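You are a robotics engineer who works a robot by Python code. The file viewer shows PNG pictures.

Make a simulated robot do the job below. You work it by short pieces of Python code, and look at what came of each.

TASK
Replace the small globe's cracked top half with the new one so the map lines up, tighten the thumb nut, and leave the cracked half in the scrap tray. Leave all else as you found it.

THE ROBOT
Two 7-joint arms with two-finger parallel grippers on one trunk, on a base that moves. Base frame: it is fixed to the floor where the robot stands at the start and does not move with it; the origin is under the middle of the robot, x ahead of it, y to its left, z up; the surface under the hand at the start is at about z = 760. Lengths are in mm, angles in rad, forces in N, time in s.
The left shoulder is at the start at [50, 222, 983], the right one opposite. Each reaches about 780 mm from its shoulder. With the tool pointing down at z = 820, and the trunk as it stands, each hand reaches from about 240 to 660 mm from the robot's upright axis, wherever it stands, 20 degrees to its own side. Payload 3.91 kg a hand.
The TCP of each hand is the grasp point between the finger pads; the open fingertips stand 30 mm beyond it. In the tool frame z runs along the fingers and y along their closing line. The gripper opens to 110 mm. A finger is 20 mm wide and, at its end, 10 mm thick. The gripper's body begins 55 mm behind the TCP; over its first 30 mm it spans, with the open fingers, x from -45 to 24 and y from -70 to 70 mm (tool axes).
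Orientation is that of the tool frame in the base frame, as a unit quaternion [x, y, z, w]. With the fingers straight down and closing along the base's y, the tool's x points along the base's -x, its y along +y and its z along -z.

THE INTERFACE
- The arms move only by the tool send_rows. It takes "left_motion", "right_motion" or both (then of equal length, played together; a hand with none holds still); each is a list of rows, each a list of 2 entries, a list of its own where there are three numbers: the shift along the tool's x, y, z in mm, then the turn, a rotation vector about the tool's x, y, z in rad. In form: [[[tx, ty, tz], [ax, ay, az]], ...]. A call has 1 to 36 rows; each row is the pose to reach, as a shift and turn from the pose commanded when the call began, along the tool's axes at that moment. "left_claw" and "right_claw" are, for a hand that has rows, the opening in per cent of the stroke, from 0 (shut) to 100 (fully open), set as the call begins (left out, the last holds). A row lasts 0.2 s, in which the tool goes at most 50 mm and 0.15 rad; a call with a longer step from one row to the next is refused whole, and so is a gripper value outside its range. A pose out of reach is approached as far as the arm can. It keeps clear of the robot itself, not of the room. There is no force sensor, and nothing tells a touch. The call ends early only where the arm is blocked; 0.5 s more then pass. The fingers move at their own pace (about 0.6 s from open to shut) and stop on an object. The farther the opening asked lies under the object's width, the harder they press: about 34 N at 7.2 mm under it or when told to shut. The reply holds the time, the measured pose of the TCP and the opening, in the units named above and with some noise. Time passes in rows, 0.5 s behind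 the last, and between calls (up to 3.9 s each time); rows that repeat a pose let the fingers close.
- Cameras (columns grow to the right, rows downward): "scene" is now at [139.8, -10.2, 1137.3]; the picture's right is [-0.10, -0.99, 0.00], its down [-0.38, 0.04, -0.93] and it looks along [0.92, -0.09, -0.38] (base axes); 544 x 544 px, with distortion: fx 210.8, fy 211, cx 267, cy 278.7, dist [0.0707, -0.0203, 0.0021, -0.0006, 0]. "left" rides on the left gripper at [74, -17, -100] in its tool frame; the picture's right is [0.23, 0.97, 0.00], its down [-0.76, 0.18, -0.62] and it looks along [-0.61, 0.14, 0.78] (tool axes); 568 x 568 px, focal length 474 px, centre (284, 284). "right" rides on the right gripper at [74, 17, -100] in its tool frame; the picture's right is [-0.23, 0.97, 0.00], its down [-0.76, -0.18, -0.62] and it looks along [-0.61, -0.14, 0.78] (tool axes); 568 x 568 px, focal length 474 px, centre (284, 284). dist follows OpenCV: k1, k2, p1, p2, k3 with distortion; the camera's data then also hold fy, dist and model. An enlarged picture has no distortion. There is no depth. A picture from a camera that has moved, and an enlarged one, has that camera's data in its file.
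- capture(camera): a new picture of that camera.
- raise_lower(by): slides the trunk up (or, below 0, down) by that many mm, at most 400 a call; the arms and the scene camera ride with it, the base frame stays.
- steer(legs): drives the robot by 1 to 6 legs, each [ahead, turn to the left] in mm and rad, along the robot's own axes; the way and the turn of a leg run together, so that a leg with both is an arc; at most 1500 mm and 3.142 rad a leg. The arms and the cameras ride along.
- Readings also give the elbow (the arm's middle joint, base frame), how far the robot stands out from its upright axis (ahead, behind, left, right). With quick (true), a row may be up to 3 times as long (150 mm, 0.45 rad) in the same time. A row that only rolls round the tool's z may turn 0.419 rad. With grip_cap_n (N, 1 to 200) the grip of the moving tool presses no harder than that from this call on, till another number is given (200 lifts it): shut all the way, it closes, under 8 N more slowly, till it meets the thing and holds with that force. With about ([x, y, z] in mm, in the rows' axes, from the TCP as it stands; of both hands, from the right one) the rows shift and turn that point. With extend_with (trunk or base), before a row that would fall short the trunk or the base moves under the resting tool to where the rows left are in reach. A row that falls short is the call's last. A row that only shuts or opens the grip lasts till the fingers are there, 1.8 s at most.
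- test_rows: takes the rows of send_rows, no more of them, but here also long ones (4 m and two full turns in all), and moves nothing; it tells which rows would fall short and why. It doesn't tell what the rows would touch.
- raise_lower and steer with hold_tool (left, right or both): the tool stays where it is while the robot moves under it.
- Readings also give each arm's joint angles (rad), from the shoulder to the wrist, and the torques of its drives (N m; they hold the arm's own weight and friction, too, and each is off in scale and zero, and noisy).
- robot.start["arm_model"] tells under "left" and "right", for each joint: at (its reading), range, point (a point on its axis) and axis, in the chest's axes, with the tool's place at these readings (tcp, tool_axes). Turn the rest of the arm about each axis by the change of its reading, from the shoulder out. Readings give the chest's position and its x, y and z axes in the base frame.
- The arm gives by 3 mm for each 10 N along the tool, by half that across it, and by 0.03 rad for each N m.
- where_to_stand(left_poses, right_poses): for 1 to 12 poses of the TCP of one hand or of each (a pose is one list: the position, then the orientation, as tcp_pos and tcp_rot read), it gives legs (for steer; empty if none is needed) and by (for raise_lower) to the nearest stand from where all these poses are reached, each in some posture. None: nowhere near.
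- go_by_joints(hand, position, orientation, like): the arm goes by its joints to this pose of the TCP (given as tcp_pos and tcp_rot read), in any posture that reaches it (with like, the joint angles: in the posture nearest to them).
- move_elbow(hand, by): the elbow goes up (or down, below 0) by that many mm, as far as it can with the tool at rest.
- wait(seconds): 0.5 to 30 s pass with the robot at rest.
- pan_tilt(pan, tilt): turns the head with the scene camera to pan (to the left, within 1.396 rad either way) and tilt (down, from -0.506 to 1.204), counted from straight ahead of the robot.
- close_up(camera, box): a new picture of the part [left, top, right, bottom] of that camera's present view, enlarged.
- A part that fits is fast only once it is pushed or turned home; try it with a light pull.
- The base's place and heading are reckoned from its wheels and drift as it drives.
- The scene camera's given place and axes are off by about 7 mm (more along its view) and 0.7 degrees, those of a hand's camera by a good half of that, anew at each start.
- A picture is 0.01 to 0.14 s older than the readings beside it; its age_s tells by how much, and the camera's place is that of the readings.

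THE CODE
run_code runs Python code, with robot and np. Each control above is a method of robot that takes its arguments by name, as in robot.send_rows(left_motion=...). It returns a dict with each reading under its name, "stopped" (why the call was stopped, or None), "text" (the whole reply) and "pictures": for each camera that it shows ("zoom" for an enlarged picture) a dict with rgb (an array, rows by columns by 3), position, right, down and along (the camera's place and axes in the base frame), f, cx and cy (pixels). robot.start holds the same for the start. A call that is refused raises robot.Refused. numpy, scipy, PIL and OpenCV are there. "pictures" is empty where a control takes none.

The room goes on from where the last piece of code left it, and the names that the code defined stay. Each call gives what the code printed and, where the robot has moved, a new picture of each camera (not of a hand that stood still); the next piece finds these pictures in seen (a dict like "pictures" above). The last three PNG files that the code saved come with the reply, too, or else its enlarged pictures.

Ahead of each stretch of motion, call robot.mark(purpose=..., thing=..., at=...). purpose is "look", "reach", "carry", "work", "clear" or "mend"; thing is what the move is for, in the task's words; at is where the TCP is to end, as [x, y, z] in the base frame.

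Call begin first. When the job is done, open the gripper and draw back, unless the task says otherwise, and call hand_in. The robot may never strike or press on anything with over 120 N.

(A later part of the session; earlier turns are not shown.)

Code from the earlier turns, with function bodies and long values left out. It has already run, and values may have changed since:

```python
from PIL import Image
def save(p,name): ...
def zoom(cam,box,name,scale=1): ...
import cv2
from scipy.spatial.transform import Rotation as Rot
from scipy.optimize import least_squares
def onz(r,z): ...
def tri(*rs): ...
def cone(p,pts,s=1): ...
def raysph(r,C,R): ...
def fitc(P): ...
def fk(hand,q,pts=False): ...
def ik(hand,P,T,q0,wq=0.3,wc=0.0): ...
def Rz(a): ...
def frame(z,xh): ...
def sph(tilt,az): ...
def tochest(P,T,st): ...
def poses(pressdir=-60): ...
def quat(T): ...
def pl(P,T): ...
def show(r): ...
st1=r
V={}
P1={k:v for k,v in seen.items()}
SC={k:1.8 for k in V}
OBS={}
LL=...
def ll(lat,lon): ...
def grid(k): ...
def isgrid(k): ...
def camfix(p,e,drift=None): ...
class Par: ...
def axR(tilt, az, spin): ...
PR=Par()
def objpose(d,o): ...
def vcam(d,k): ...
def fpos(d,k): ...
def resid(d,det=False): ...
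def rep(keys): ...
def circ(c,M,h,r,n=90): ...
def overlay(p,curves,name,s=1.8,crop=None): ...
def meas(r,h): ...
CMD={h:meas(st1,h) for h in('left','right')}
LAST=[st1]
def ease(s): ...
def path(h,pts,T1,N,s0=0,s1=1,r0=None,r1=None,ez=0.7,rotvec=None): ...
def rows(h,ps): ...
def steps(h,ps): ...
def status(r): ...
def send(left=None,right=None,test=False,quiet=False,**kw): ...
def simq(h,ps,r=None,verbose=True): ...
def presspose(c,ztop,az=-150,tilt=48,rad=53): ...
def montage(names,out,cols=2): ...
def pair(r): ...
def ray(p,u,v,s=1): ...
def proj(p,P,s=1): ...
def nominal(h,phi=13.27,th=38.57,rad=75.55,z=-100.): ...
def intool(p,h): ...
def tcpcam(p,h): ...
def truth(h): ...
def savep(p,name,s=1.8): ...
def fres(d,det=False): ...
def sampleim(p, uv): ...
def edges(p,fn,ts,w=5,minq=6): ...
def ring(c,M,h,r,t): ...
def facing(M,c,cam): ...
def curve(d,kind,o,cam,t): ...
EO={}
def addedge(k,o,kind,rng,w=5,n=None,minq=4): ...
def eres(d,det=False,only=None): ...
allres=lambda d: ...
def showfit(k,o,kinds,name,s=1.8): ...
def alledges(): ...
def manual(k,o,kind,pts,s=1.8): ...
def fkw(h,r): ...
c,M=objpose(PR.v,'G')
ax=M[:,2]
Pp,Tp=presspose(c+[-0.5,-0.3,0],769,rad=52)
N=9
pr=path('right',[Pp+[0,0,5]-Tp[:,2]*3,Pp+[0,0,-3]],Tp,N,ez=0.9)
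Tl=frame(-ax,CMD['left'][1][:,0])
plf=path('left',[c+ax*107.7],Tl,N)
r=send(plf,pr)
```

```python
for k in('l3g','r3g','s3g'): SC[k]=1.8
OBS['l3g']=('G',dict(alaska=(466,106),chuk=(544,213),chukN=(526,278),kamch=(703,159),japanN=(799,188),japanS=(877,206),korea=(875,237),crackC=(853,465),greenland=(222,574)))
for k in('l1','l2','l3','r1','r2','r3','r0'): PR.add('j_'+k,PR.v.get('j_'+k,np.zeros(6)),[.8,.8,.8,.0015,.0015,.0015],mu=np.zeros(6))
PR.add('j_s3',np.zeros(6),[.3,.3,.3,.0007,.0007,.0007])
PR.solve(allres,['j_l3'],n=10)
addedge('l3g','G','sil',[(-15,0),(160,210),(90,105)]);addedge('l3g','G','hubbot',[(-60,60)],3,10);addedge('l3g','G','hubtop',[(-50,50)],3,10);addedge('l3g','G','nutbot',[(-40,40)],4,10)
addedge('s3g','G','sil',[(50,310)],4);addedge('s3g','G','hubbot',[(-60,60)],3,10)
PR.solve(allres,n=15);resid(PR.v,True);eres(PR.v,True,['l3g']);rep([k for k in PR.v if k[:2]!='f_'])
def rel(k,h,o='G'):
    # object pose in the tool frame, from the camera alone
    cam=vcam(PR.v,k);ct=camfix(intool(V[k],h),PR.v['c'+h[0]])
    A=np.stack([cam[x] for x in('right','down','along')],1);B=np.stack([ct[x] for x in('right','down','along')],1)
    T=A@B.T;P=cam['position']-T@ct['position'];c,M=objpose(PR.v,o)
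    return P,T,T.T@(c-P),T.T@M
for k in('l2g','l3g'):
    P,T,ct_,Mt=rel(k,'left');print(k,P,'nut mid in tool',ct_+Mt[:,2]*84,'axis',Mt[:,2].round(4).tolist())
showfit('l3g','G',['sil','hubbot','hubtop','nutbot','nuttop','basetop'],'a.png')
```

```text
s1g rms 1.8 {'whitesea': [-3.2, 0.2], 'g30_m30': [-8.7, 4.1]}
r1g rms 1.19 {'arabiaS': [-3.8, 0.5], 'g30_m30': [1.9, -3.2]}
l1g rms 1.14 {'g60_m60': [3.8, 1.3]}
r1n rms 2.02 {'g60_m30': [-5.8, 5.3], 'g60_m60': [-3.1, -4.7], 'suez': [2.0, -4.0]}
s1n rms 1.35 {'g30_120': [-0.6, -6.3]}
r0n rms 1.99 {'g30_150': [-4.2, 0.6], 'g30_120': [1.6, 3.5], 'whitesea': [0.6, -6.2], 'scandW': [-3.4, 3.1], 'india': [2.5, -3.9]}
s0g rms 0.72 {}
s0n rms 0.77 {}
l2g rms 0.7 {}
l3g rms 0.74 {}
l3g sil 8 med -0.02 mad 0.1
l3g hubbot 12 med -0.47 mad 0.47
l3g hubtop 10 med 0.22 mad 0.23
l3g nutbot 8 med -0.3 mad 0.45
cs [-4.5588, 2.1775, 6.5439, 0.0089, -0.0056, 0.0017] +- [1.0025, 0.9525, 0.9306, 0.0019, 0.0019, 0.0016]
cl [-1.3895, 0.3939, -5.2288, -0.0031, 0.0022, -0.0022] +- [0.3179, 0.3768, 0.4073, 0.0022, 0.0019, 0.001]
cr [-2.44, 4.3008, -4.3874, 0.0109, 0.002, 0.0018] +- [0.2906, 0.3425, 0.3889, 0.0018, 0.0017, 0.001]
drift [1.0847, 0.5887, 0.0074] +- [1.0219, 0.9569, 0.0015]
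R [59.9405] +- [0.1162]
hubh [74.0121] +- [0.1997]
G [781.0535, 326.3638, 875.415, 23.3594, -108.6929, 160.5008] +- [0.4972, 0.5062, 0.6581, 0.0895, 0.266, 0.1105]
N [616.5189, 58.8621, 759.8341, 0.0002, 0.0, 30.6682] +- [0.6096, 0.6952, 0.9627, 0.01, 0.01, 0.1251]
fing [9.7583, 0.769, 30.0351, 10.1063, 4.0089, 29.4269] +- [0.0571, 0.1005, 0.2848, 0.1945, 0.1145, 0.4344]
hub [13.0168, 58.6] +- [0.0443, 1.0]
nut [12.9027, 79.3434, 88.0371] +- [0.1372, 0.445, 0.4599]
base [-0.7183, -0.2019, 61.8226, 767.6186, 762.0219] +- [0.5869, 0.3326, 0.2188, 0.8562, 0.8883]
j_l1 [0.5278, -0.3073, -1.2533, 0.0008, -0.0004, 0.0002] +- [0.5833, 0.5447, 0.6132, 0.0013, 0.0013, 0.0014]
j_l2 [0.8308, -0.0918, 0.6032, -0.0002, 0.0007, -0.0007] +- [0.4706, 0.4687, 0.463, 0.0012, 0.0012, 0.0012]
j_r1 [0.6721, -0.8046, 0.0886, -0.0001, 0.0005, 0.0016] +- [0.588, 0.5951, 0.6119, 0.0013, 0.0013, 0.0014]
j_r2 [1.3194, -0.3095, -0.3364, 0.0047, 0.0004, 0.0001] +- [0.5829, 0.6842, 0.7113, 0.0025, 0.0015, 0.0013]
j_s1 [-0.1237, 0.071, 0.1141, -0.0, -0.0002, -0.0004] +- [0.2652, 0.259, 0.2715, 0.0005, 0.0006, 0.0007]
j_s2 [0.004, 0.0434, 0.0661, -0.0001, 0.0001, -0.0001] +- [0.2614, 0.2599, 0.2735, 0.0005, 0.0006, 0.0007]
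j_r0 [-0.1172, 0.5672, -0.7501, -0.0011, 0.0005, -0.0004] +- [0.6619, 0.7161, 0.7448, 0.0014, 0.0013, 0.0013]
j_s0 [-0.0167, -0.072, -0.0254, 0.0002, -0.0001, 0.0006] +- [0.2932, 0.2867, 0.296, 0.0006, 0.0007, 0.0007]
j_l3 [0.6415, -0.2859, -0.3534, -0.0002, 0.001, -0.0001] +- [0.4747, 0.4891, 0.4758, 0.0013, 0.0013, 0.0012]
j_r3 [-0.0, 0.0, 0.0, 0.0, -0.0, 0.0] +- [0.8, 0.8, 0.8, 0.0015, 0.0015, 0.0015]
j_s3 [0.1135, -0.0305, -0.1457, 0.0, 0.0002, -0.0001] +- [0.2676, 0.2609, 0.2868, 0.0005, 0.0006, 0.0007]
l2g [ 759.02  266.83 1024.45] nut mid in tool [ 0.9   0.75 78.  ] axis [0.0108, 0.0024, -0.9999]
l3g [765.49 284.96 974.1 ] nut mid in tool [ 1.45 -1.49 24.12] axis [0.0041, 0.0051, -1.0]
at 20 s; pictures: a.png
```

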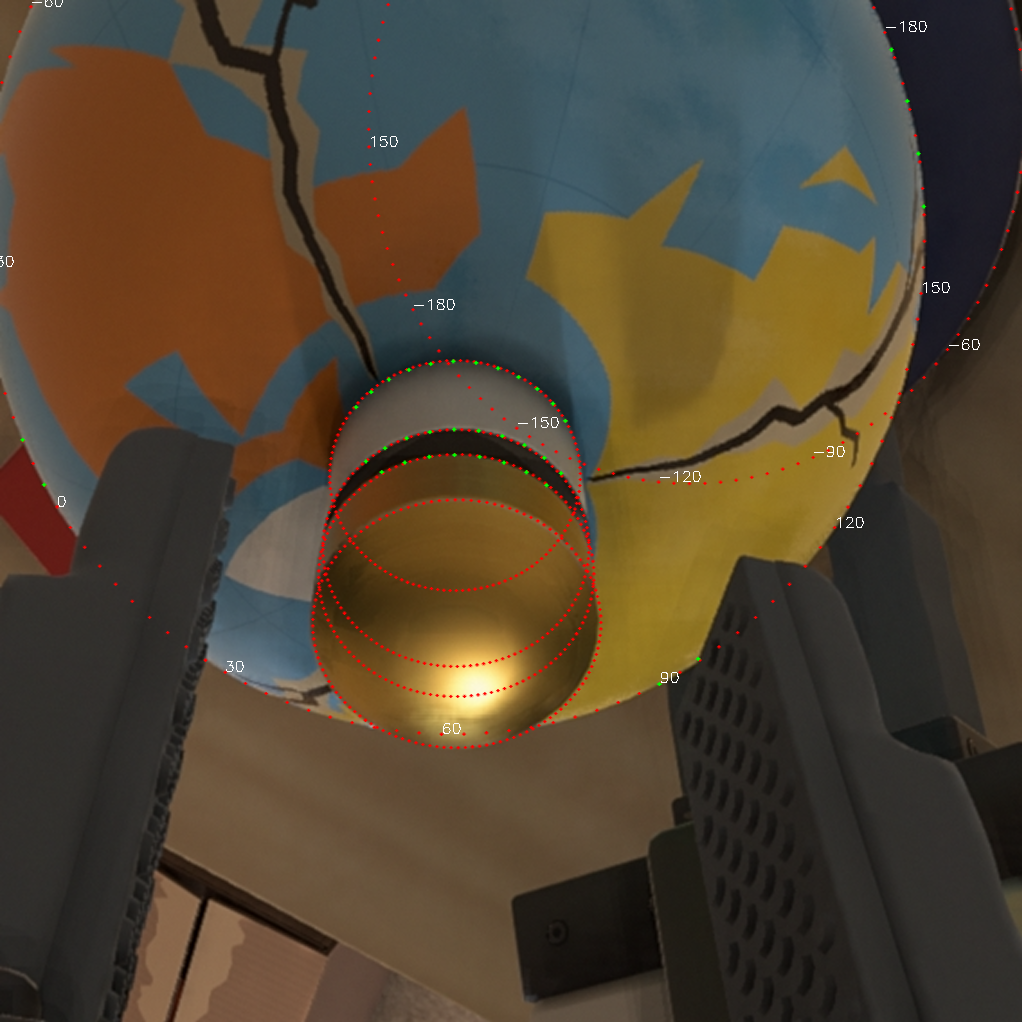

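```python
def lin(h,dp,rv=(0,0,0),N=2,hold=0):
    P,T=CMD[h];out=[(P+T@np.array(dp,float)*i/N,T@Rot.from_rotvec(np.array(rv,float)*i/N).as_matrix()) for i in range(1,N+1)]
    return out+[out[-1]]*hold
pl_=lin('left',[1.45,-1.5,0.2],N=1)
r=send(pl_)
truth('left')
# quick tracker: camera pose relative to the globe from edges and map patches
def patch(cam,c,M,R,dirn,half=5.,res=0.15):
    F=frame(dirn,[0.01,0.02,1.]);g=np.arange(-half,half+1e-6,res);X,Y=np.meshgrid(g,g)
    D=F[:,2]*R+X[...,None]*F[:,0]+Y[...,None]*F[:,1];D*=R/np.linalg.norm(D,axis=-1,keepdims=True)
    uv=proj(cam,D.reshape(-1,3)@M.T+c).reshape(*X.shape,2);im=sampleim(cam,uv)
    ch=(im[...,0]-im[...,2])/(im.sum(-1)+10)
    return ch.astype(np.float32),F
def cosview(cam,c,M,R,dirn):
    nrm=M@dirn;v=cam['position']-(c+R*nrm);return nrm@v/np.linalg.norm(v)
def match(k,o,refs=None,srch=3.,minc=0.3,thr=0.9,feats=None,cam=None,pose=None):
    d=PR.v;cam=cam or vcam(d,k);c,M=pose or objpose(d,o);R=d['R'][0];out={}
    for f in feats or LL:
        if f[:5]=='crack': continue
        dirn=ll(*d['f_'+f])
        if cosview(cam,c,M,R,dirn)<minc: continue
        im,F=patch(cam,c,M,R,dirn,2.4+srch)
        if np.isnan(im).any(): continue
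        key=f
        if key not in TPL: continue
        res=cv2.matchTemplate(im,TPL[key],cv2.TM_CCOEFF_NORMED);j=np.unravel_index(res.argmax(),res.shape)
        if res[j]<thr or min(j)==0 or j[0]==res.shape[0]-1 or j[1]==res.shape[1]-1: continue
        sub=lambda a,b,c_:0.5*(a-c_)/(a-2*b+c_)
        y=j[0]+sub(res[j[0]-1,j[1]],res[j],res[j[0]+1,j[1]]);x=j[1]+sub(res[j[0],j[1]-1],res[j],res[j[0],j[1]+1])
        off=(np.array([x,y])-(np.array(res.shape[::-1])-1)/2)*0.15
        D=F[:,2]*R+off[0]*F[:,0]+off[1]*F[:,1];D*=R/np.linalg.norm(D)
        out[f]=tuple(proj(cam,M@D+c,SC.get(k,1.8))[0])
    return out
TPL={};TPV={}
for f in LL:
    if f[:5]=='crack': continue
    best=None
    for k,(o,F) in OBS.items():
        if f in F:
            cam=vcam(PR.v,k);c,M=objpose(PR.v,o);dirn=ll(*PR.v['f_'+f]);cs_=cosview(cam,c,M,60,dirn)
            im,_=patch(cam,c,M,PR.v['R'][0],dirn,2.4)
            if np.isnan(im).any(): continue
            sc=cs_**2*cam['f']/np.linalg.norm(cam['position']-c)*(0.3 if k=='l3g' and f=='greenland' else 1)*(0.2 if k=='r1g' and f in('greenland','baffin2','baffin1') else 1)
            if best is None or sc>best[0]: best=(sc,k,im)
    if best: TPL[f]=best[2];TPV[f]=best[1]
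print(TPV)
for k,(o,F) in OBS.items():
    m=match(k,o);print(k,len(m),{f:(np.array(m[f])-F[f]).round(1).tolist() for f in m if f in F},[f for f in m if f not in F])
V['l4g']=zoom('left',[150,40,450,340],'a.png',1.8)
```

```text
stopped None t 20.6 chest [234.8, 196.8, 1089.5]
left [768.6 285.7 975.7] err(tool) [-0.42  0.98 -0.46] rot deg [-0.19  0.24 -0.02] gap 46.0 
   q [1.923, 0.103, -1.95, 1.175, 1.703, -1.649, -2.45] tq [14.68, 1.41, 3.83, -3.16, -0.31, -0.26, 0.03]
right [718.9 291.3 797. ] err(tool) [-0.49  1.28 -4.68] rot deg [ 0.04 -0.51 -0.01] gap 19.3 
   q [1.51, 0.105, -2.066, 1.649, 0.452, -0.897, 1.672] tq [11.54, -0.34, 3.7, 1.4, 0.28, 0.1, -0.02]
left cam-derived [767.36 286.77 975.69] err(tool) [-1.9   0.33 -0.21] deg [-0.12  0.23  0.11]
{'greenland': 'r1n', 'newfound': 'l1g', 'arabiaS': 's0g', 'horn': 's0g', 'oman': 's0g', 'gulf': 's0g', 'india': 's0g', 'scandN': 'r1n', 'scandW': 'r1g', 'scandS': 'r1g', 'bothnia': 'r1n', 'finland': 'r1n', 'whitesea': 'r1n', 'suez': 's0g', 'levant': 's0g', 'alaska': 'l3g', 'kamch': 'r0n', 'baffin1': 'l2g', 'baffin2': 'l2g', 'italy': 's0g', 'hudsonW': 'l2g', 'chuk': 'l3g', 'chukN': 'l2g', 'korea': 'r0n', 'japanS': 'r0n', 'japanN': 'r0n', 'vietnam': 's1n'}
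s1g 19 {'greenland': [-1.7, -0.7], 'newfound': [-0.6, -0.4], 'arabiaS': [-0.5, -0.0], 'horn': [-1.0, -0.3], 'oman': [0.9, 0.4], 'gulf': [0.1, -0.6], 'india': [0.2, -0.5], 'scandN': [-0.9, -0.2], 'scandW': [-2.2, 0.9], 'scandS': [-0.5, -1.7], 'bothnia': [-2.5, -0.3], 'finland': [-1.3, 0.8], 'whitesea': [-3.6, 0.4], 'suez': [0.5, -0.0], 'levant': [0.7, -0.6]} ['baffin1', 'baffin2', 'italy', 'hudsonW']
r1g 17 {'arabiaS': [-4.4, 0.4], 'oman': [-1.3, 0.2], 'gulf': [1.6, -1.6], 'scandN': [-2.2, -0.7], 'scandW': [-0.2, 0.2], 'scandS': [-0.4, -0.0], 'bothnia': [-1.8, -2.0], 'finland': [-0.7, -0.2], 'whitesea': [0.3, -0.5], 'suez': [0.4, 0.5], 'levant': [-0.4, 0.1], 'alaska': [0.5, 1.6], 'kamch': [-2.7, 0.3], 'baffin1': [0.5, -1.4], 'baffin2': [-1.9, -1.7]} ['italy', 'hudsonW']
l1g 1 {'newfound': [0.5, -0.6]} []
r1n 16 {'greenland': [-0.1, 1.0], 'newfound': [1.0, 0.1], 'arabiaS': [0.5, 0.9], 'gulf': [-2.5, -0.8], 'scandN': [0.3, -0.4], 'scandW': [-0.2, -3.0], 'scandS': [-1.2, 0.5], 'bothnia': [0.6, 0.8], 'finland': [0.2, -0.3], 'whitesea': [-1.0, 0.1], 'suez': [2.0, -5.7], 'levant': [0.2, -1.9], 'baffin1': [-0.6, 0.2], 'baffin2': [-0.6, -0.3], 'italy': [0.5, -1.7], 'hudsonW': [-0.5, -2.5]} []
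s1n 19 {'oman': [-0.9, -1.1], 'india': [-1.7, -0.1], 'scandN': [0.6, -0.1], 'scandW': [0.4, -0.5], 'scandS': [-1.2, -1.5], 'bothnia': [0.3, -0.1], 'finland': [0.6, 0.3], 'whitesea': [-1.2, -1.8], 'alaska': [-0.9, 0.2], 'chuk': [-0.9, 0.2], 'chukN': [-2.6, -1.2], 'korea': [-2.9, -1.2], 'japanS': [-1.0, -0.5], 'japanN': [-0.8, -2.4], 'vietnam': [-1.0, 0.2]} ['greenland', 'suez', 'levant', 'italy']
r0n 19 {'scandN': [1.8, 2.2], 'scandW': [-3.5, 2.0], 'whitesea': [0.3, -6.3], 'alaska': [0.0, -0.3], 'kamch': [-0.5, 0.2], 'hudsonW': [1.6, 1.3], 'chuk': [-0.3, 0.4], 'chukN': [-0.9, -0.4], 'korea': [-1.0, -0.5], 'japanS': [1.0, 0.1], 'japanN': [1.2, -1.1], 'vietnam': [-2.1, -1.0]} ['greenland', 'newfound', 'scandS', 'bothnia', 'finland', 'baffin1', 'baffin2']
s0g 19 {'greenland': [-1.5, -0.1], 'arabiaS': [0.4, 0.6], 'oman': [-0.4, 0.2], 'gulf': [0.7, 0.5], 'india': [-1.2, -0.8], 'scandN': [-1.6, -0.2], 'scandW': [0.1, 0.2], 'scandS': [-1.3, -0.2], 'bothnia': [-1.4, 0.0], 'finland': [-1.7, 0.6], 'whitesea': [-0.2, 0.3], 'suez': [-2.2, -1.2], 'levant': [-0.7, 0.1], 'italy': [0.9, -0.3]} ['newfound', 'baffin1', 'baffin2', 'hudsonW', 'vietnam']
s0n 9 {'alaska': [0.7, 1.3], 'kamch': [-1.0, 0.9], 'chuk': [-0.2, 1.0], 'korea': [-1.0, -1.3], 'japanS': [-1.5, -0.2], 'japanN': [-0.7, -1.6], 'vietnam': [1.1, -0.9]} ['whitesea', 'chukN']
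l2g 14 {'greenland': [-0.5, 0.4], 'newfound': [0.3, -0.0], 'alaska': [0.4, 0.5], 'kamch': [1.3, -0.3], 'baffin1': [0.5, -0.4], 'baffin2': [-0.5, 0.2], 'hudsonW': [-2.4, -0.1], 'chuk': [-0.8, 0.2], 'chukN': [-0.4, 0.7], 'korea': [0.2, -0.6], 'japanS': [1.1, 2.5], 'japanN': [0.4, 0.4]} ['scandS', 'finland']
l3g 9 {'alaska': [-0.5, 0.7], 'kamch': [0.7, 0.9], 'chuk': [0.2, 0.0], 'chukN': [-0.8, -1.3], 'korea': [-0.6, 1.6], 'japanS': [0.6, 0.3], 'japanN': [1.2, -0.4]} ['baffin1', 'hudsonW']
at 21 s; pictures: scene, a.png
```

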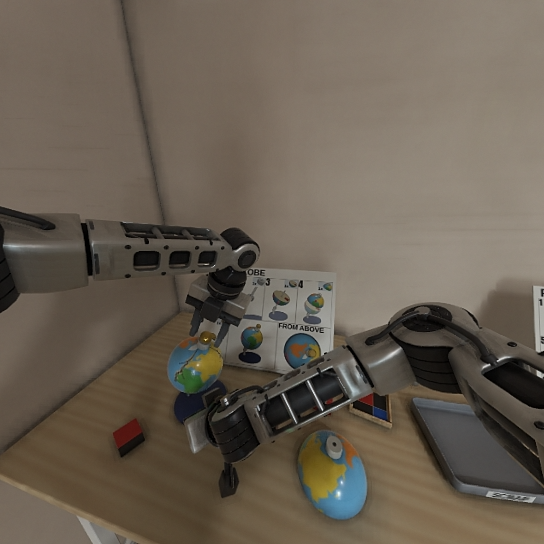

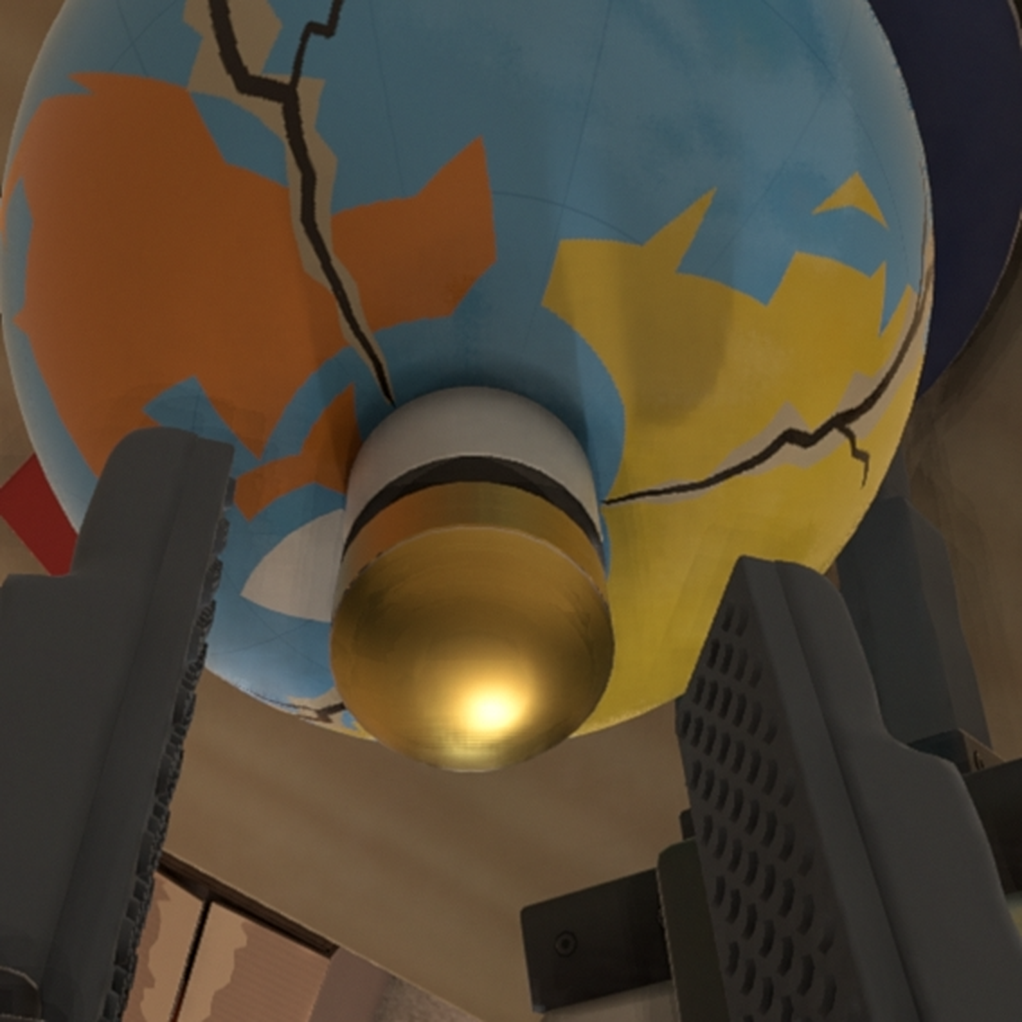

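```python
for k,(o,F) in OBS.items():
    m=match(k,o)
    if k=='l3g': m.pop('baffin1',None);m.pop('hudsonW',None)
    F.update(m)
for k,f in [('s1g','g30_m30'),('r1n','g60_m30'),('r1n','g60_m60'),('s1n','g30_120')]: OBS[k][1].pop(f,None)
PR.solve(allres,n=12);resid(PR.v,True);rep(['cs','cl','cr','R','hubh','G','N','nut','base'])
def track(p,pose,kinds=(('sil',[(0,360)]),('hubbot',[(-60,60)])),name=None,srch=(4,1.5),top=False,prior=(3,0.03),verbose=True,nutd=0):
    """p: corrected camera; pose=(c,M) guess -> refined"""
    c0,M0=pose;x=np.zeros(6);d=dict(PR.v);R=d['R'][0]
    get=lambda x:(c0+x[:3],Rot.from_rotvec(x[3:]).as_matrix()@M0)
    def cv(kind,ps,t):
        c,M=ps
        if kind=='sil':
            v=p['position']-c;D=np.linalg.norm(v);return ring(c,frame(v,M0[:,2]),R*R/D,R*np.sqrt(1-R*R/D/D),t)
        F=facing(M,c,p)
        h,r={'hubbot':(np.sqrt(R*R-d['hub'][0]**2),d['hub'][0]),'hubtop':(d['hubh'][0],d['hub'][0]-.2),'rim':(0,R),'hole':(d['hubh'][0],3.2)}[kind]
        return ring(c,F,h,r,t)
    for it,sr in enumerate(list(srch)+[srch[-1]]):
        ps=get(x);m=match('?','G',srch=sr,cam=p,pose=ps);X=np.array([fpos(d,f) for f in m]).reshape(-1,3);U=np.array(list(m.values())).reshape(-1,2);Es=[]
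        if it>0 or len(m)<3:
            for kind,rg in kinds:
                ts=np.concatenate([np.radians(np.arange(a,b,6. if kind in('sil','rim') else 10.)) for a,b in rg])
                if kind=='sil' and top: ts=ts[(cv(kind,ps,ts)-ps[0])@ps[1][:,2]>2]
                if len(ts): 
                    E=edges(p,lambda t:cv(kind,ps,t),ts,3,4)
                    if len(E): Es.append((kind,E))
        def f(x):
            ps=get(x);o=[x[:3]/prior[0],x[3:]/prior[1]]
            if len(m): o.append((proj(p,X@ps[1].T+ps[0],1.8)-U).ravel()/0.8)
            for kind,E in Es: o.append(((proj(p,cv(kind,ps,E[:,0]))-E[:,1:3])*E[:,3:5]).sum(1)/0.7)
            return np.concatenate(o)
        s=least_squares(f,x,loss='cauchy',f_scale=1.5,x_scale=[1,1,1,.02,.02,.02]);x=s.x
    ps=get(x);sd=np.sqrt(np.diag(np.linalg.inv(s.jac.T@s.jac)))
    if verbose: print(' track: feats',len(m),'edges',[(k,len(E)) for k,E in Es],'mad',np.median(np.abs(s.fun)).round(2),'shift',x[:3],'rot deg',np.degrees(x[3:]),'sd',sd[:3],np.degrees(sd[3:]))
    if name:
        im=cv2.resize(p['rgb'],None,fx=1.8,fy=1.8,interpolation=cv2.INTER_CUBIC)
        for kind,_ in kinds:
            for u,v in proj(p,cv(kind,ps,np.radians(np.arange(0,360,4.))),1.8):
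                if abs(u)<5e3 and abs(v)<5e3: cv2.circle(im,(int(u*16),int(v*16)),14,(255,0,0),-1,cv2.LINE_AA,4)
        for u,v in U: cv2.circle(im,(int(u*16),int(v*16)),60,(0,255,0),1,cv2.LINE_AA,4)
        Image.fromarray(im).save(name)
    return ps
def wc(p,cam): return camfix(p,PR.v['c'+cam[0]])
def tc(p,h): return camfix(intool(p,h),PR.v['c'+h[0]])
def totool(ps,p,h):
    P,T=tcpcam(p,h);return T.T@(ps[0]-P),T.T@ps[1]
GP=objpose(PR.v,'G')
for k in('l3g','l4g'):
    ps=track(wc(V[k],'left'),GP,(('sil',[(0,360)]),('hubbot',[(-60,60)]),('hubtop',[(-50,50)])),'a.png');ct_,Mt=totool(ps,V[k],'left');print(k,'nut mid in tool',ct_+Mt[:,2]*84,'axis',Mt[:,2].round(4).tolist())
```

```text
s1g rms 0.41 {}
r1g rms 0.72 {'g30_m30': [2.0, -3.1]}
l1g rms 1.14 {'g60_m60': [3.8, 1.0]}
r1n rms 0.51 {}
s1n rms 0.6 {}
r0n rms 1.17 {'g30_150': [-4.1, 0.6], 'g30_120': [1.5, 3.7], 'india': [1.9, -4.3]}
s0g rms 0.44 {}
s0n rms 0.17 {}
l2g rms 1.68 {'finland': [6.3, -6.3]}
l3g rms 0.54 {}
cs [-3.983, 2.1594, 6.6482, 0.0088, -0.0062, 0.0021] +- [0.9446, 0.9073, 0.8903, 0.0018, 0.0018, 0.0015]
cl [-1.5754, 0.4427, -5.208, -0.0027, 0.0033, -0.0021] +- [0.3087, 0.3688, 0.4067, 0.0021, 0.0018, 0.001]
cr [-2.4035, 4.2101, -4.3976, 0.0103, 0.0018, 0.0019] +- [0.2816, 0.3319, 0.3877, 0.0017, 0.0016, 0.001]
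R [59.9448] +- [0.1156]
hubh [74.0011] +- [0.1931]
G [781.1163, 326.2275, 875.3934, 23.3198, -108.7915, 160.4525] +- [0.4883, 0.5001, 0.659, 0.0856, 0.2577, 0.1097]
N [616.6394, 58.6313, 759.6469, 0.0006, 0.0, 30.5234] +- [0.5889, 0.6824, 0.9301, 0.01, 0.01, 0.1186]
nut [12.9007, 79.3247, 88.0284] +- [0.1363, 0.4421, 0.456]
base [-0.6839, -0.247, 61.8146, 767.5895, 761.9852] +- [0.5819, 0.3301, 0.2179, 0.8563, 0.8879]
 track: feats 8 edges [('sil', 24), ('hubbot', 12), ('hubtop', 10)] mad 0.31 shift [-0.55  0.92  0.04] rot deg [0.02 0.06 0.08] sd [0.08 0.05 0.13] [0.05 0.06 0.07]
l3g nut mid in tool [ 1.43 -1.45 24.22] axis [0.005, 0.0038, -1.0]
 track: feats 11 edges [('sil', 28), ('hubbot', 12), ('hubtop', 10)] mad 0.29 shift [-0.72  0.59  0.75] rot deg [ 0.06 -0.02 -0.02] sd [0.06 0.04 0.1 ] [0.05 0.06 0.06]
l4g nut mid in tool [-0.72  0.73 24.09] axis [0.0047, 0.0041, -1.0]
at 21 s; pictures: a.png
```

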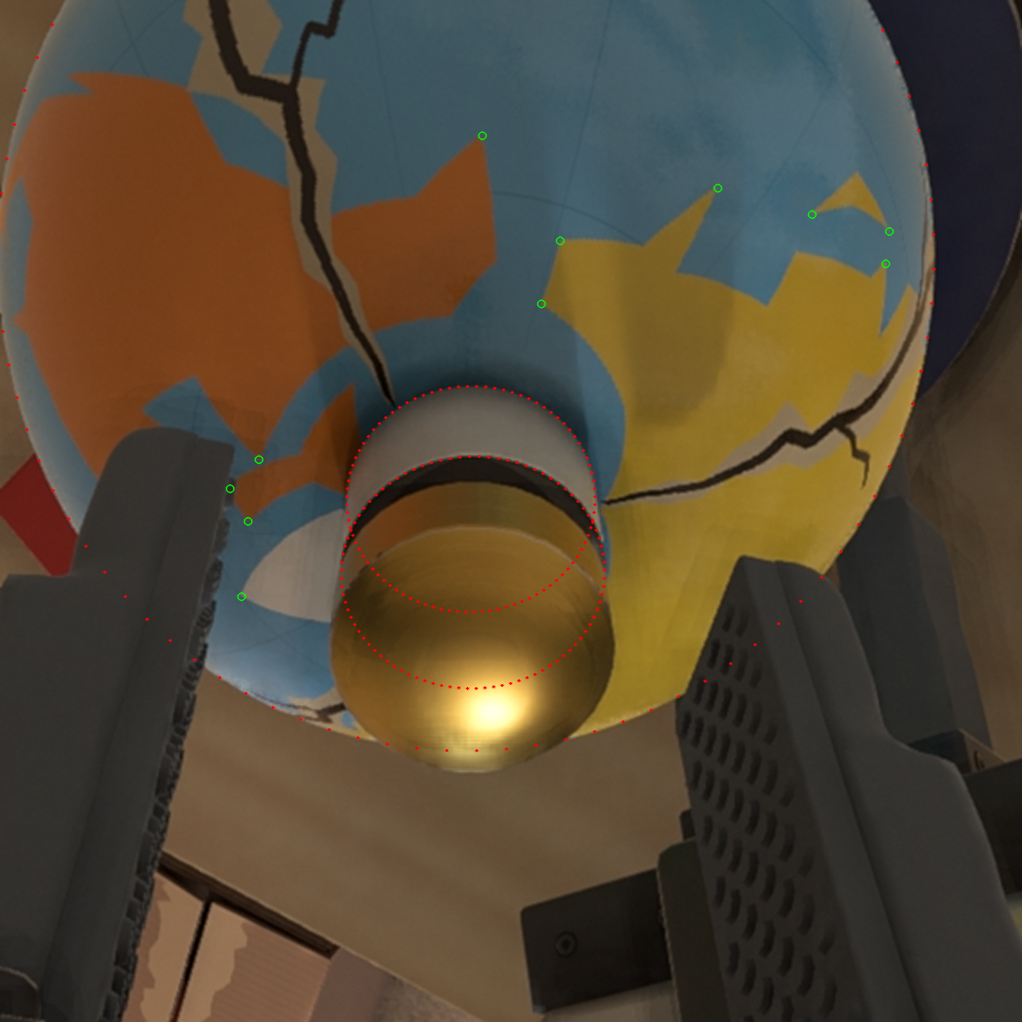

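```python
OBS['l2g'][1].pop('finland',None)
robot.mark(purpose='work',thing='thumb nut',at=[float(x) for x in CMD['left'][0]])
r=send(lin('left',[-0.5,0.5,0],N=1,hold=1),left_claw=0)
def lookL(name='a.png',box=[150,40,450,340],pose=None):
    p=robot.close_up(camera='left',box=box)['pictures']['zoom']
    ps=track(wc(p,'left'),pose or GP,(('sil',[(0,360)]),('hubbot',[(-50,50)]),('hubtop',[(-40,40)])),name);ct_,Mt=totool(ps,p,'left')
    print(' h=84 in tool',ct_+Mt[:,2]*84,'axis',Mt[:,2].round(4).tolist());return p,ps
def lookS(name='c.png',box=[160,300,260,400],pose=None):
    p=robot.close_up(camera='scene',box=box)['pictures']['zoom']
    ps=track(wc(p,'scene'),pose or GP,(('sil',[(0,360)]),('hubbot',[(-60,60)])),name);return p,ps
pL0,_=lookL('a.png')
r=send(lin('left',[0,0,0],[0,0,-0.6],N=4))
pL1,_=lookL('b.png');pS1,_=lookS()
```

```text
stopped None t 21.4 chest [234.8, 196.9, 1089.4]
left [767.5 284.5 973.5] err(tool) [-0.7   2.67  0.98] rot deg [-0.02 -0.28 -0.14] gap 25.3 
   q [1.922, 0.099, -1.95, 1.166, 1.707, -1.656, -2.449] tq [15.86, 1.01, 4.42, -3.22, -0.43, -0.06, 0.03]
right [719.  291.4 797. ] err(tool) [-0.58  1.32 -4.58] rot deg [ 0.04 -0.51 -0.01] gap 19.3 
   q [1.51, 0.105, -2.066, 1.649, 0.454, -0.897, 1.672] tq [11.37, -0.66, 3.62, 0.81, 0.28, 0.1, -0.03]
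 track: feats 8 edges [('sil', 27), ('hubbot', 10), ('hubtop', 8)] mad 0.21 shift [-0.46  0.47  1.46] rot deg [ 0.06  0.11 -0.07] sd [0.07 0.04 0.1 ] [0.05 0.06 0.07]
 h=84 in tool [-0.16  0.21 23.71] axis [-0.004, 0.0035, -1.0]
stopped None t 22.6 chest [235.3, 196.1, 1091.1]
left [769.7 286.6 975.6] err(tool) [1.05 0.06 0.11] rot deg [ 0.12 -0.24 -0.17] gap 24.4 
   q [1.939, 0.089, -1.988, 1.166, 1.738, -1.63, -1.852] tq [15.59, -0.35, 4.92, -3.16, 0.0, 0.15, 0.16]
right [719.1 291.4 797. ] err(tool) [-0.64  1.27 -4.51] rot deg [-0.13 -0.42 -0.05] gap 19.3 
   q [1.506, 0.106, -2.068, 1.646, 0.449, -0.894, 1.674] tq [11.14, -0.78, 4.38, 1.19, 0.12, 0.15, -0.01]
 track: feats 10 edges [('sil', 25), ('hubbot', 10), ('hubtop', 8)] mad 0.22 shift [-0.46  2.41  0.62] rot deg [-0.1  -0.07  0.82] sd [0.06 0.05 0.11] [0.06 0.06 0.06]
 h=84 in tool [-0.93  0.13 23.84] axis [0.0007, -0.0002, -1.0]
 track: feats 19 edges [('sil', 52), ('hubbot', 12)] mad 0.15 shift [-0.61  0.53  0.71] rot deg [ 0.1  -0.14  0.74] sd [0.24 0.11 0.24] [0.07 0.08 0.08]
at 23 s; pictures: scene, left, a.png, b.png, c.png
```

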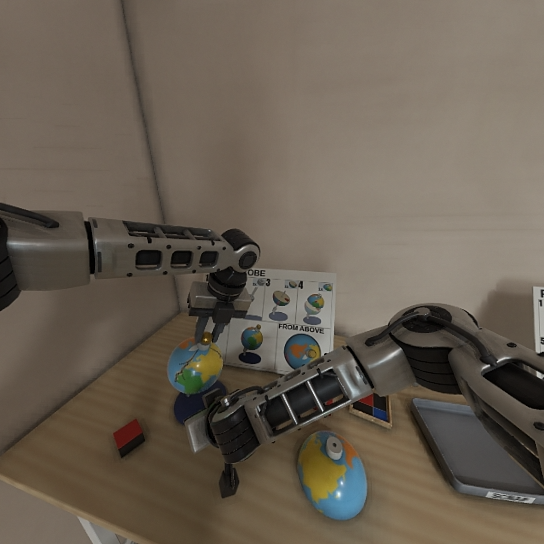

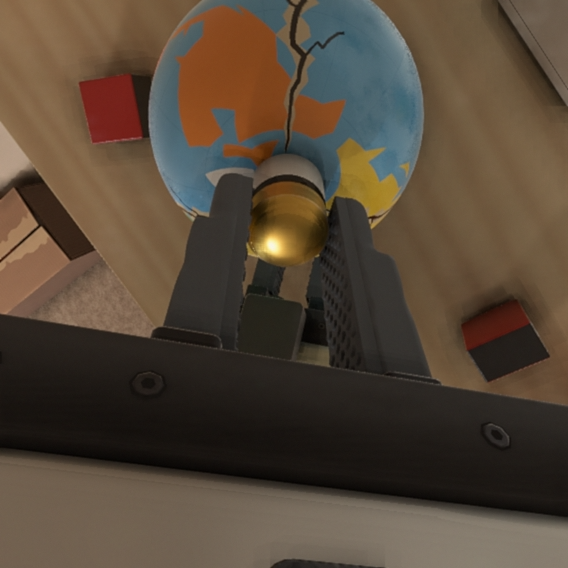

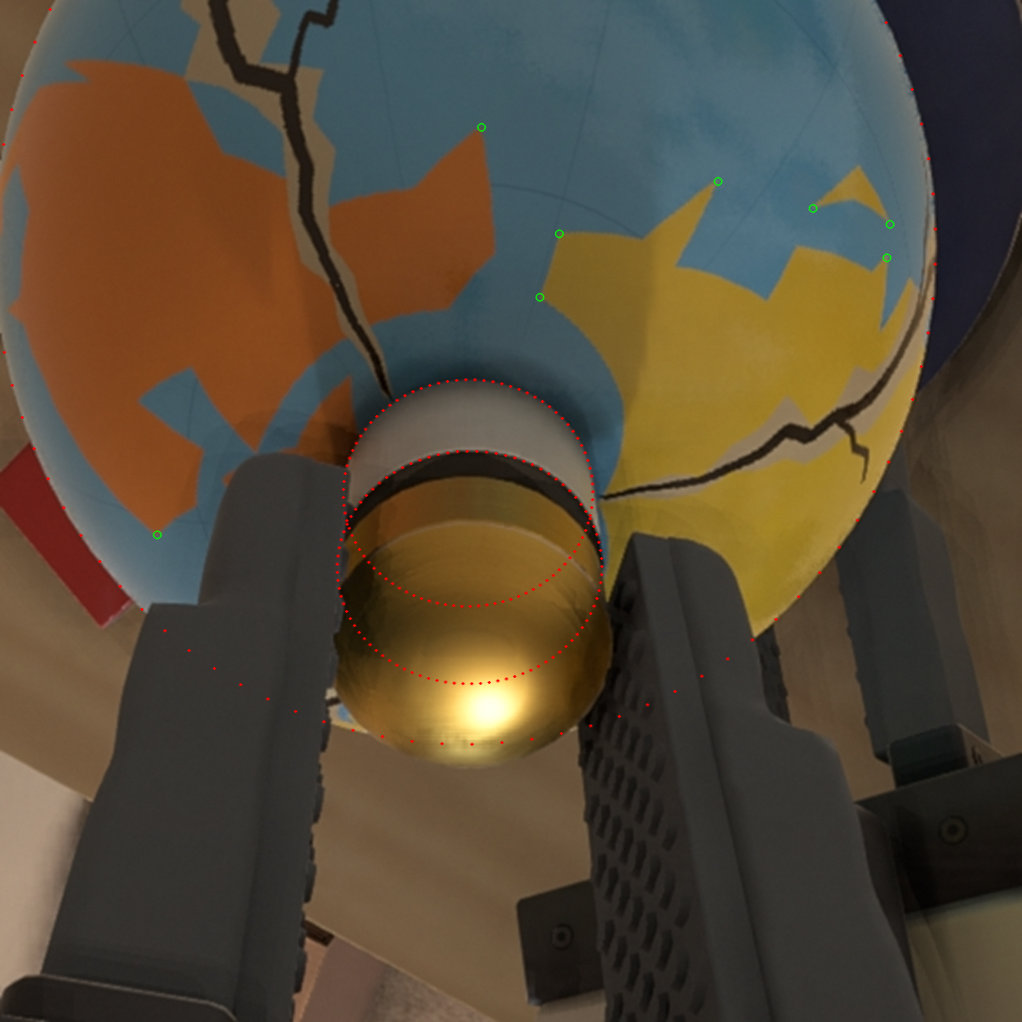

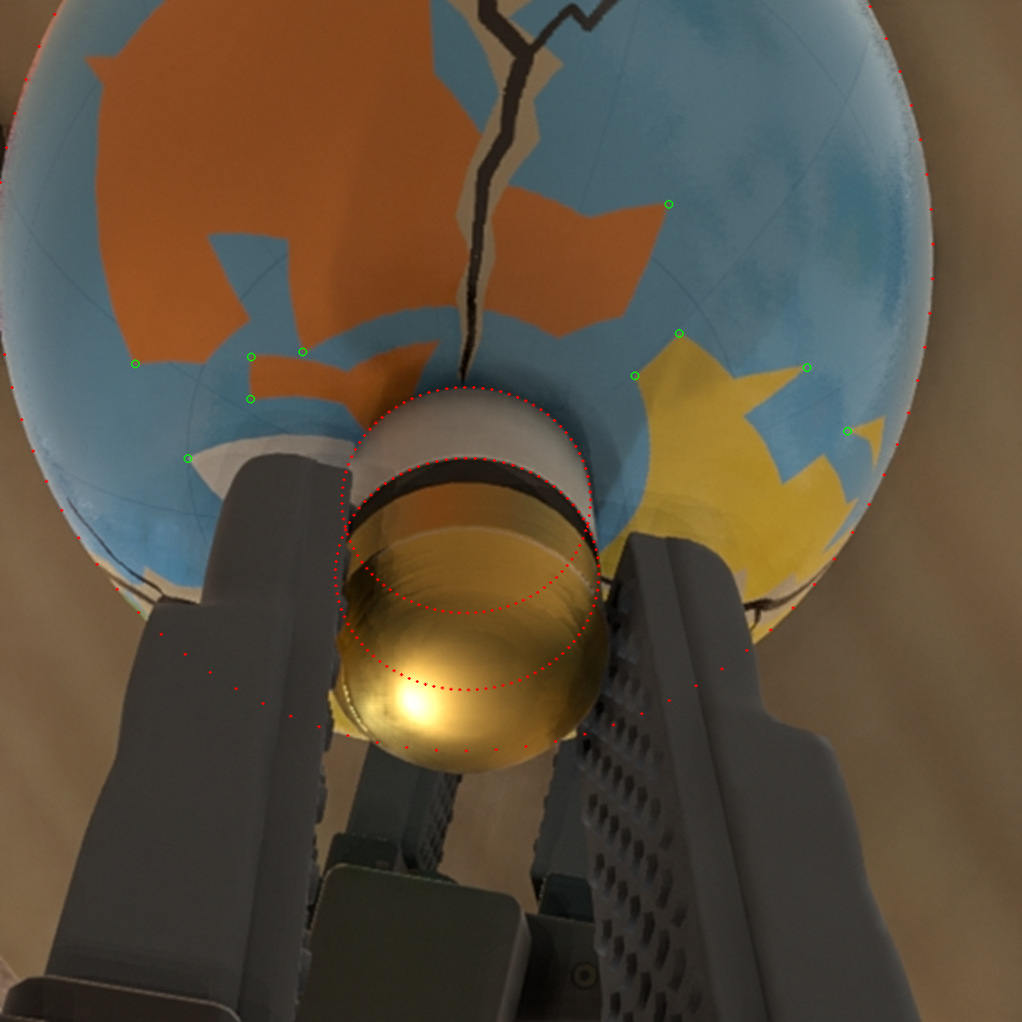

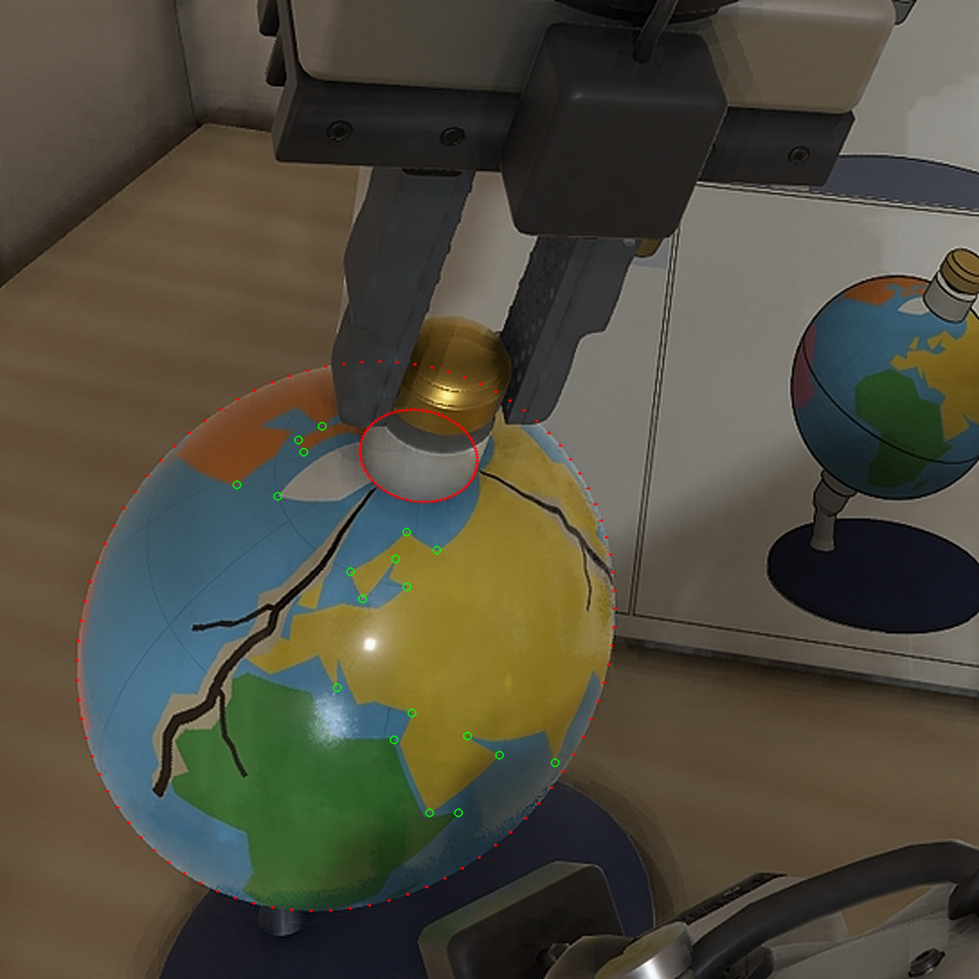

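```python
def roll(h,ang,dz=0,per=0.38):
    N=int(np.ceil(abs(ang)/per))+1;P,T=CMD[h]
    w=np.ones(N);w[0]=w[-1]=0.5;s=np.cumsum(w)/w.sum()
    return [(P+T[:,2]*dz*x,T@Rz(ang*x)) for x in s]
def rows(h,ps):
    P0,T0=CMD[h];out=[];prev=np.zeros(3)
    for P,T in ps:
        rv=Rot.from_matrix(T0.T@T).as_rotvec();a=np.linalg.norm(rv)
        if a>1e-6:
            cands=[rv*(1+2*np.pi*k/a) for k in(-1,0,1)];rv=min(cands,key=lambda v:np.linalg.norm(v-prev))
        prev=rv;out.append([(T0.T@(P-P0)).round(3).tolist(),rv.round(5).tolist()])
    return out
ps_=roll('left',-4.6)
r=send(ps_)
pL2,psL=lookL('b.png');pS2,_=lookS()
```

```text
stopped None t 25.8 chest [235.6, 195.8, 1090.8]
left [769.2 285.7 974.8] err(tool) [ 0.91 -0.24  0.45] rot deg [-0.17 -0.03 -0.32] gap 24.4 
   q [2.07, 0.014, -2.227, 1.171, 1.967, -1.48, 2.71] tq [15.06, 2.66, 2.83, -4.28, -0.19, -0.81, 0.0]
right [719.4 291.6 797. ] err(tool) [-0.88  1.29 -4.25] rot deg [-0.07 -0.58  0.01] gap 19.3 
   q [1.506, 0.105, -2.066, 1.646, 0.447, -0.894, 1.674] tq [11.39, -0.54, 3.71, 1.19, 0.35, 0.03, -0.01]
 track: feats 5 edges [('sil', 26), ('hubbot', 10), ('hubtop', 8)] mad 0.31 shift [0.15 1.64 2.22] rot deg [ 0.33 -0.21  0.27] sd [0.05 0.1  0.09] [0.06 0.07 0.08]
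 h=84 in tool [-0.56  0.09 24.63] axis [0.0065, 0.0021, -1.0]
 track: feats 19 edges [('sil', 52), ('hubbot', 12)] mad 0.13 shift [0.07 0.6  0.42] rot deg [ 0.   -0.08  0.38] sd [0.24 0.11 0.24] [0.07 0.08 0.08]
at 26 s; pictures: scene, left, b.png, c.png
```

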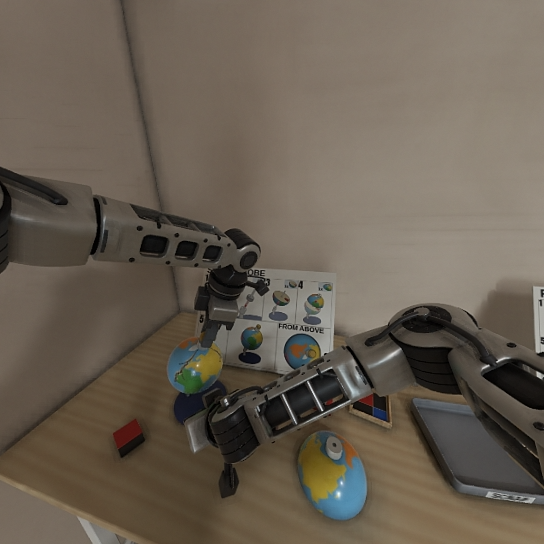

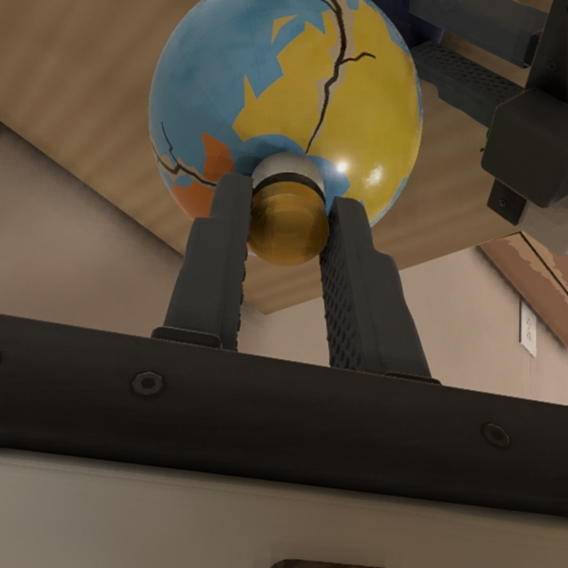

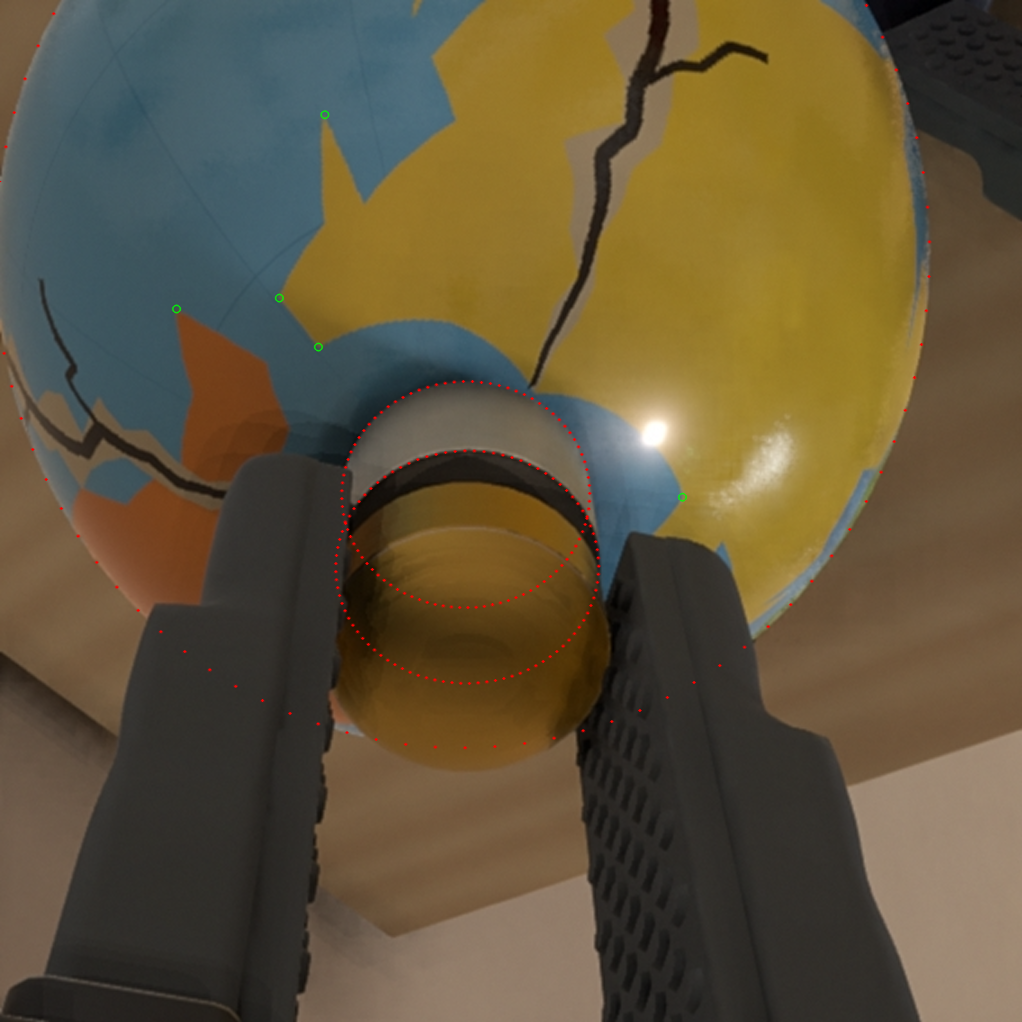

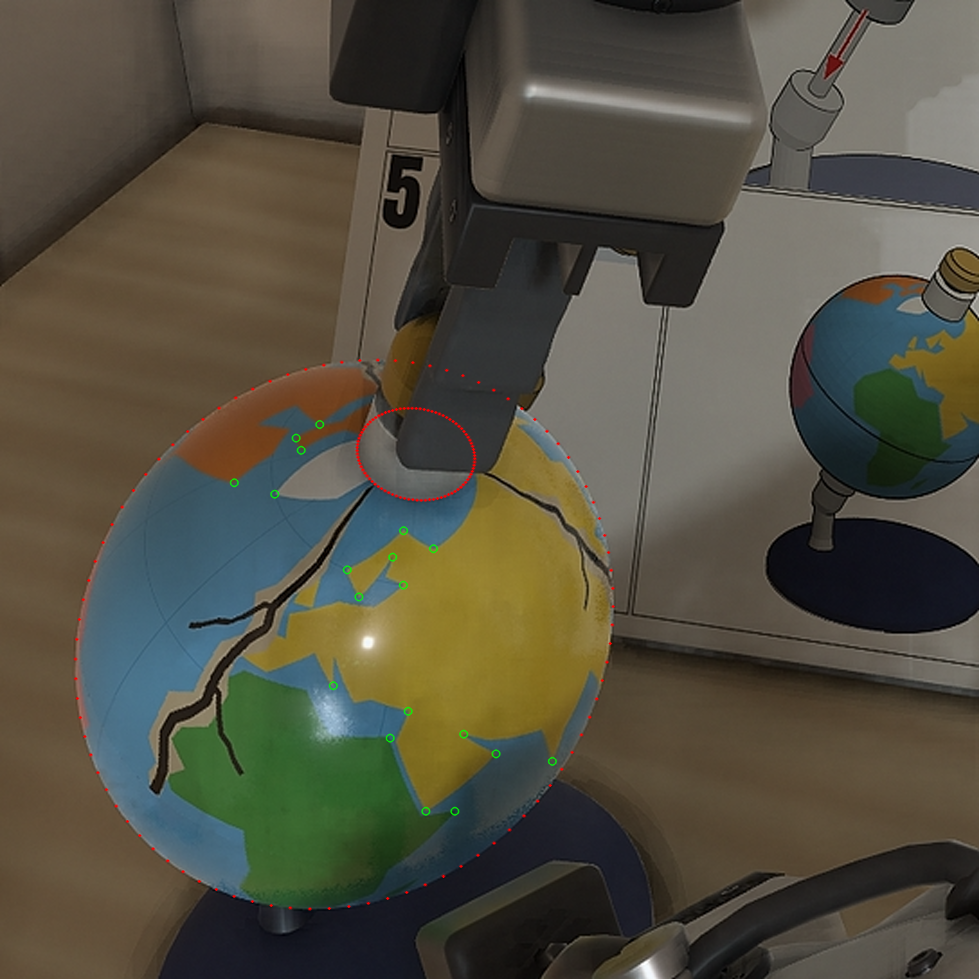

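```python
def nutrise(p,ps,h0):
    cam=wc(p,'left');c,M=ps;F=facing(M,c,cam);h=h0
    for w in(5,3):
        E=edges(cam,lambda t:ring(c,F,h,12.9,t),np.radians(np.arange(-35,36,5.)),w,3)
        h=least_squares(lambda x:((proj(cam,ring(c,F,x[0],12.9,E[:,0]))-E[:,1:3])*E[:,3:5]).sum(1),[h],loss='cauchy').x[0]
    return round(h,2)
GP0=GP
for p,h0 in((pL0,79.3),(pL1,79.3),(pL2,80.7)):
    ps=track(wc(p,'left'),GP,(('sil',[(0,360)]),('hubbot',[(-50,50)]),('hubtop',[(-40,40)])),verbose=False);print(nutrise(p,ps,h0))
def regrip(ang,dz,claw=33):
    P,T=CMD['left'];a=[(P+T[:,2]*dz,T)];CMD['left']=a[0];b=roll('left',ang);CMD['left']=(P,T)
    return send(a+b,left_claw=claw)
def stroke(ang,dz=0,**kw):
    return send([CMD['left']]+roll('left',ang,dz),left_claw=0,**kw)
r=regrip(5.3,-1.2)
pL3,psL=lookL('a.png');print(nutrise(pL3,psL,80.7))
```

```text
79.27
79.11
80.62
stopped None t 29.4 chest [235.7, 196.4, 1088.1]
left [768.  283.1 975.4] err(tool) [ 0.51  3.01 -0.03] rot deg [-0.23 -0.21  0.04] gap 36.4 
   q [1.909, 0.101, -1.92, 1.162, 1.682, -1.676, -2.552] tq [14.69, 1.38, 4.09, -3.19, -0.29, -0.18, 0.08]
right [719.4 291.6 797. ] err(tool) [-0.88  1.29 -4.25] rot deg [-0.12 -0.57 -0.09] gap 19.3 
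   q [1.511, 0.106, -2.065, 1.649, 0.452, -0.895, 1.672] tq [11.33, -0.79, 4.14, 1.14, 0.38, 0.01, 0.01]
 track: feats 7 edges [('sil', 25), ('hubbot', 10), ('hubtop', 8)] mad 0.33 shift [-0.02  0.28  1.2 ] rot deg [0.13 0.07 0.43] sd [0.08 0.05 0.12] [0.06 0.07 0.08]
 h=84 in tool [-0.49 -0.89 26.2 ] axis [0.0026, 0.0033, -1.0]
80.17
at 29 s; pictures: scene, left, a.png
```

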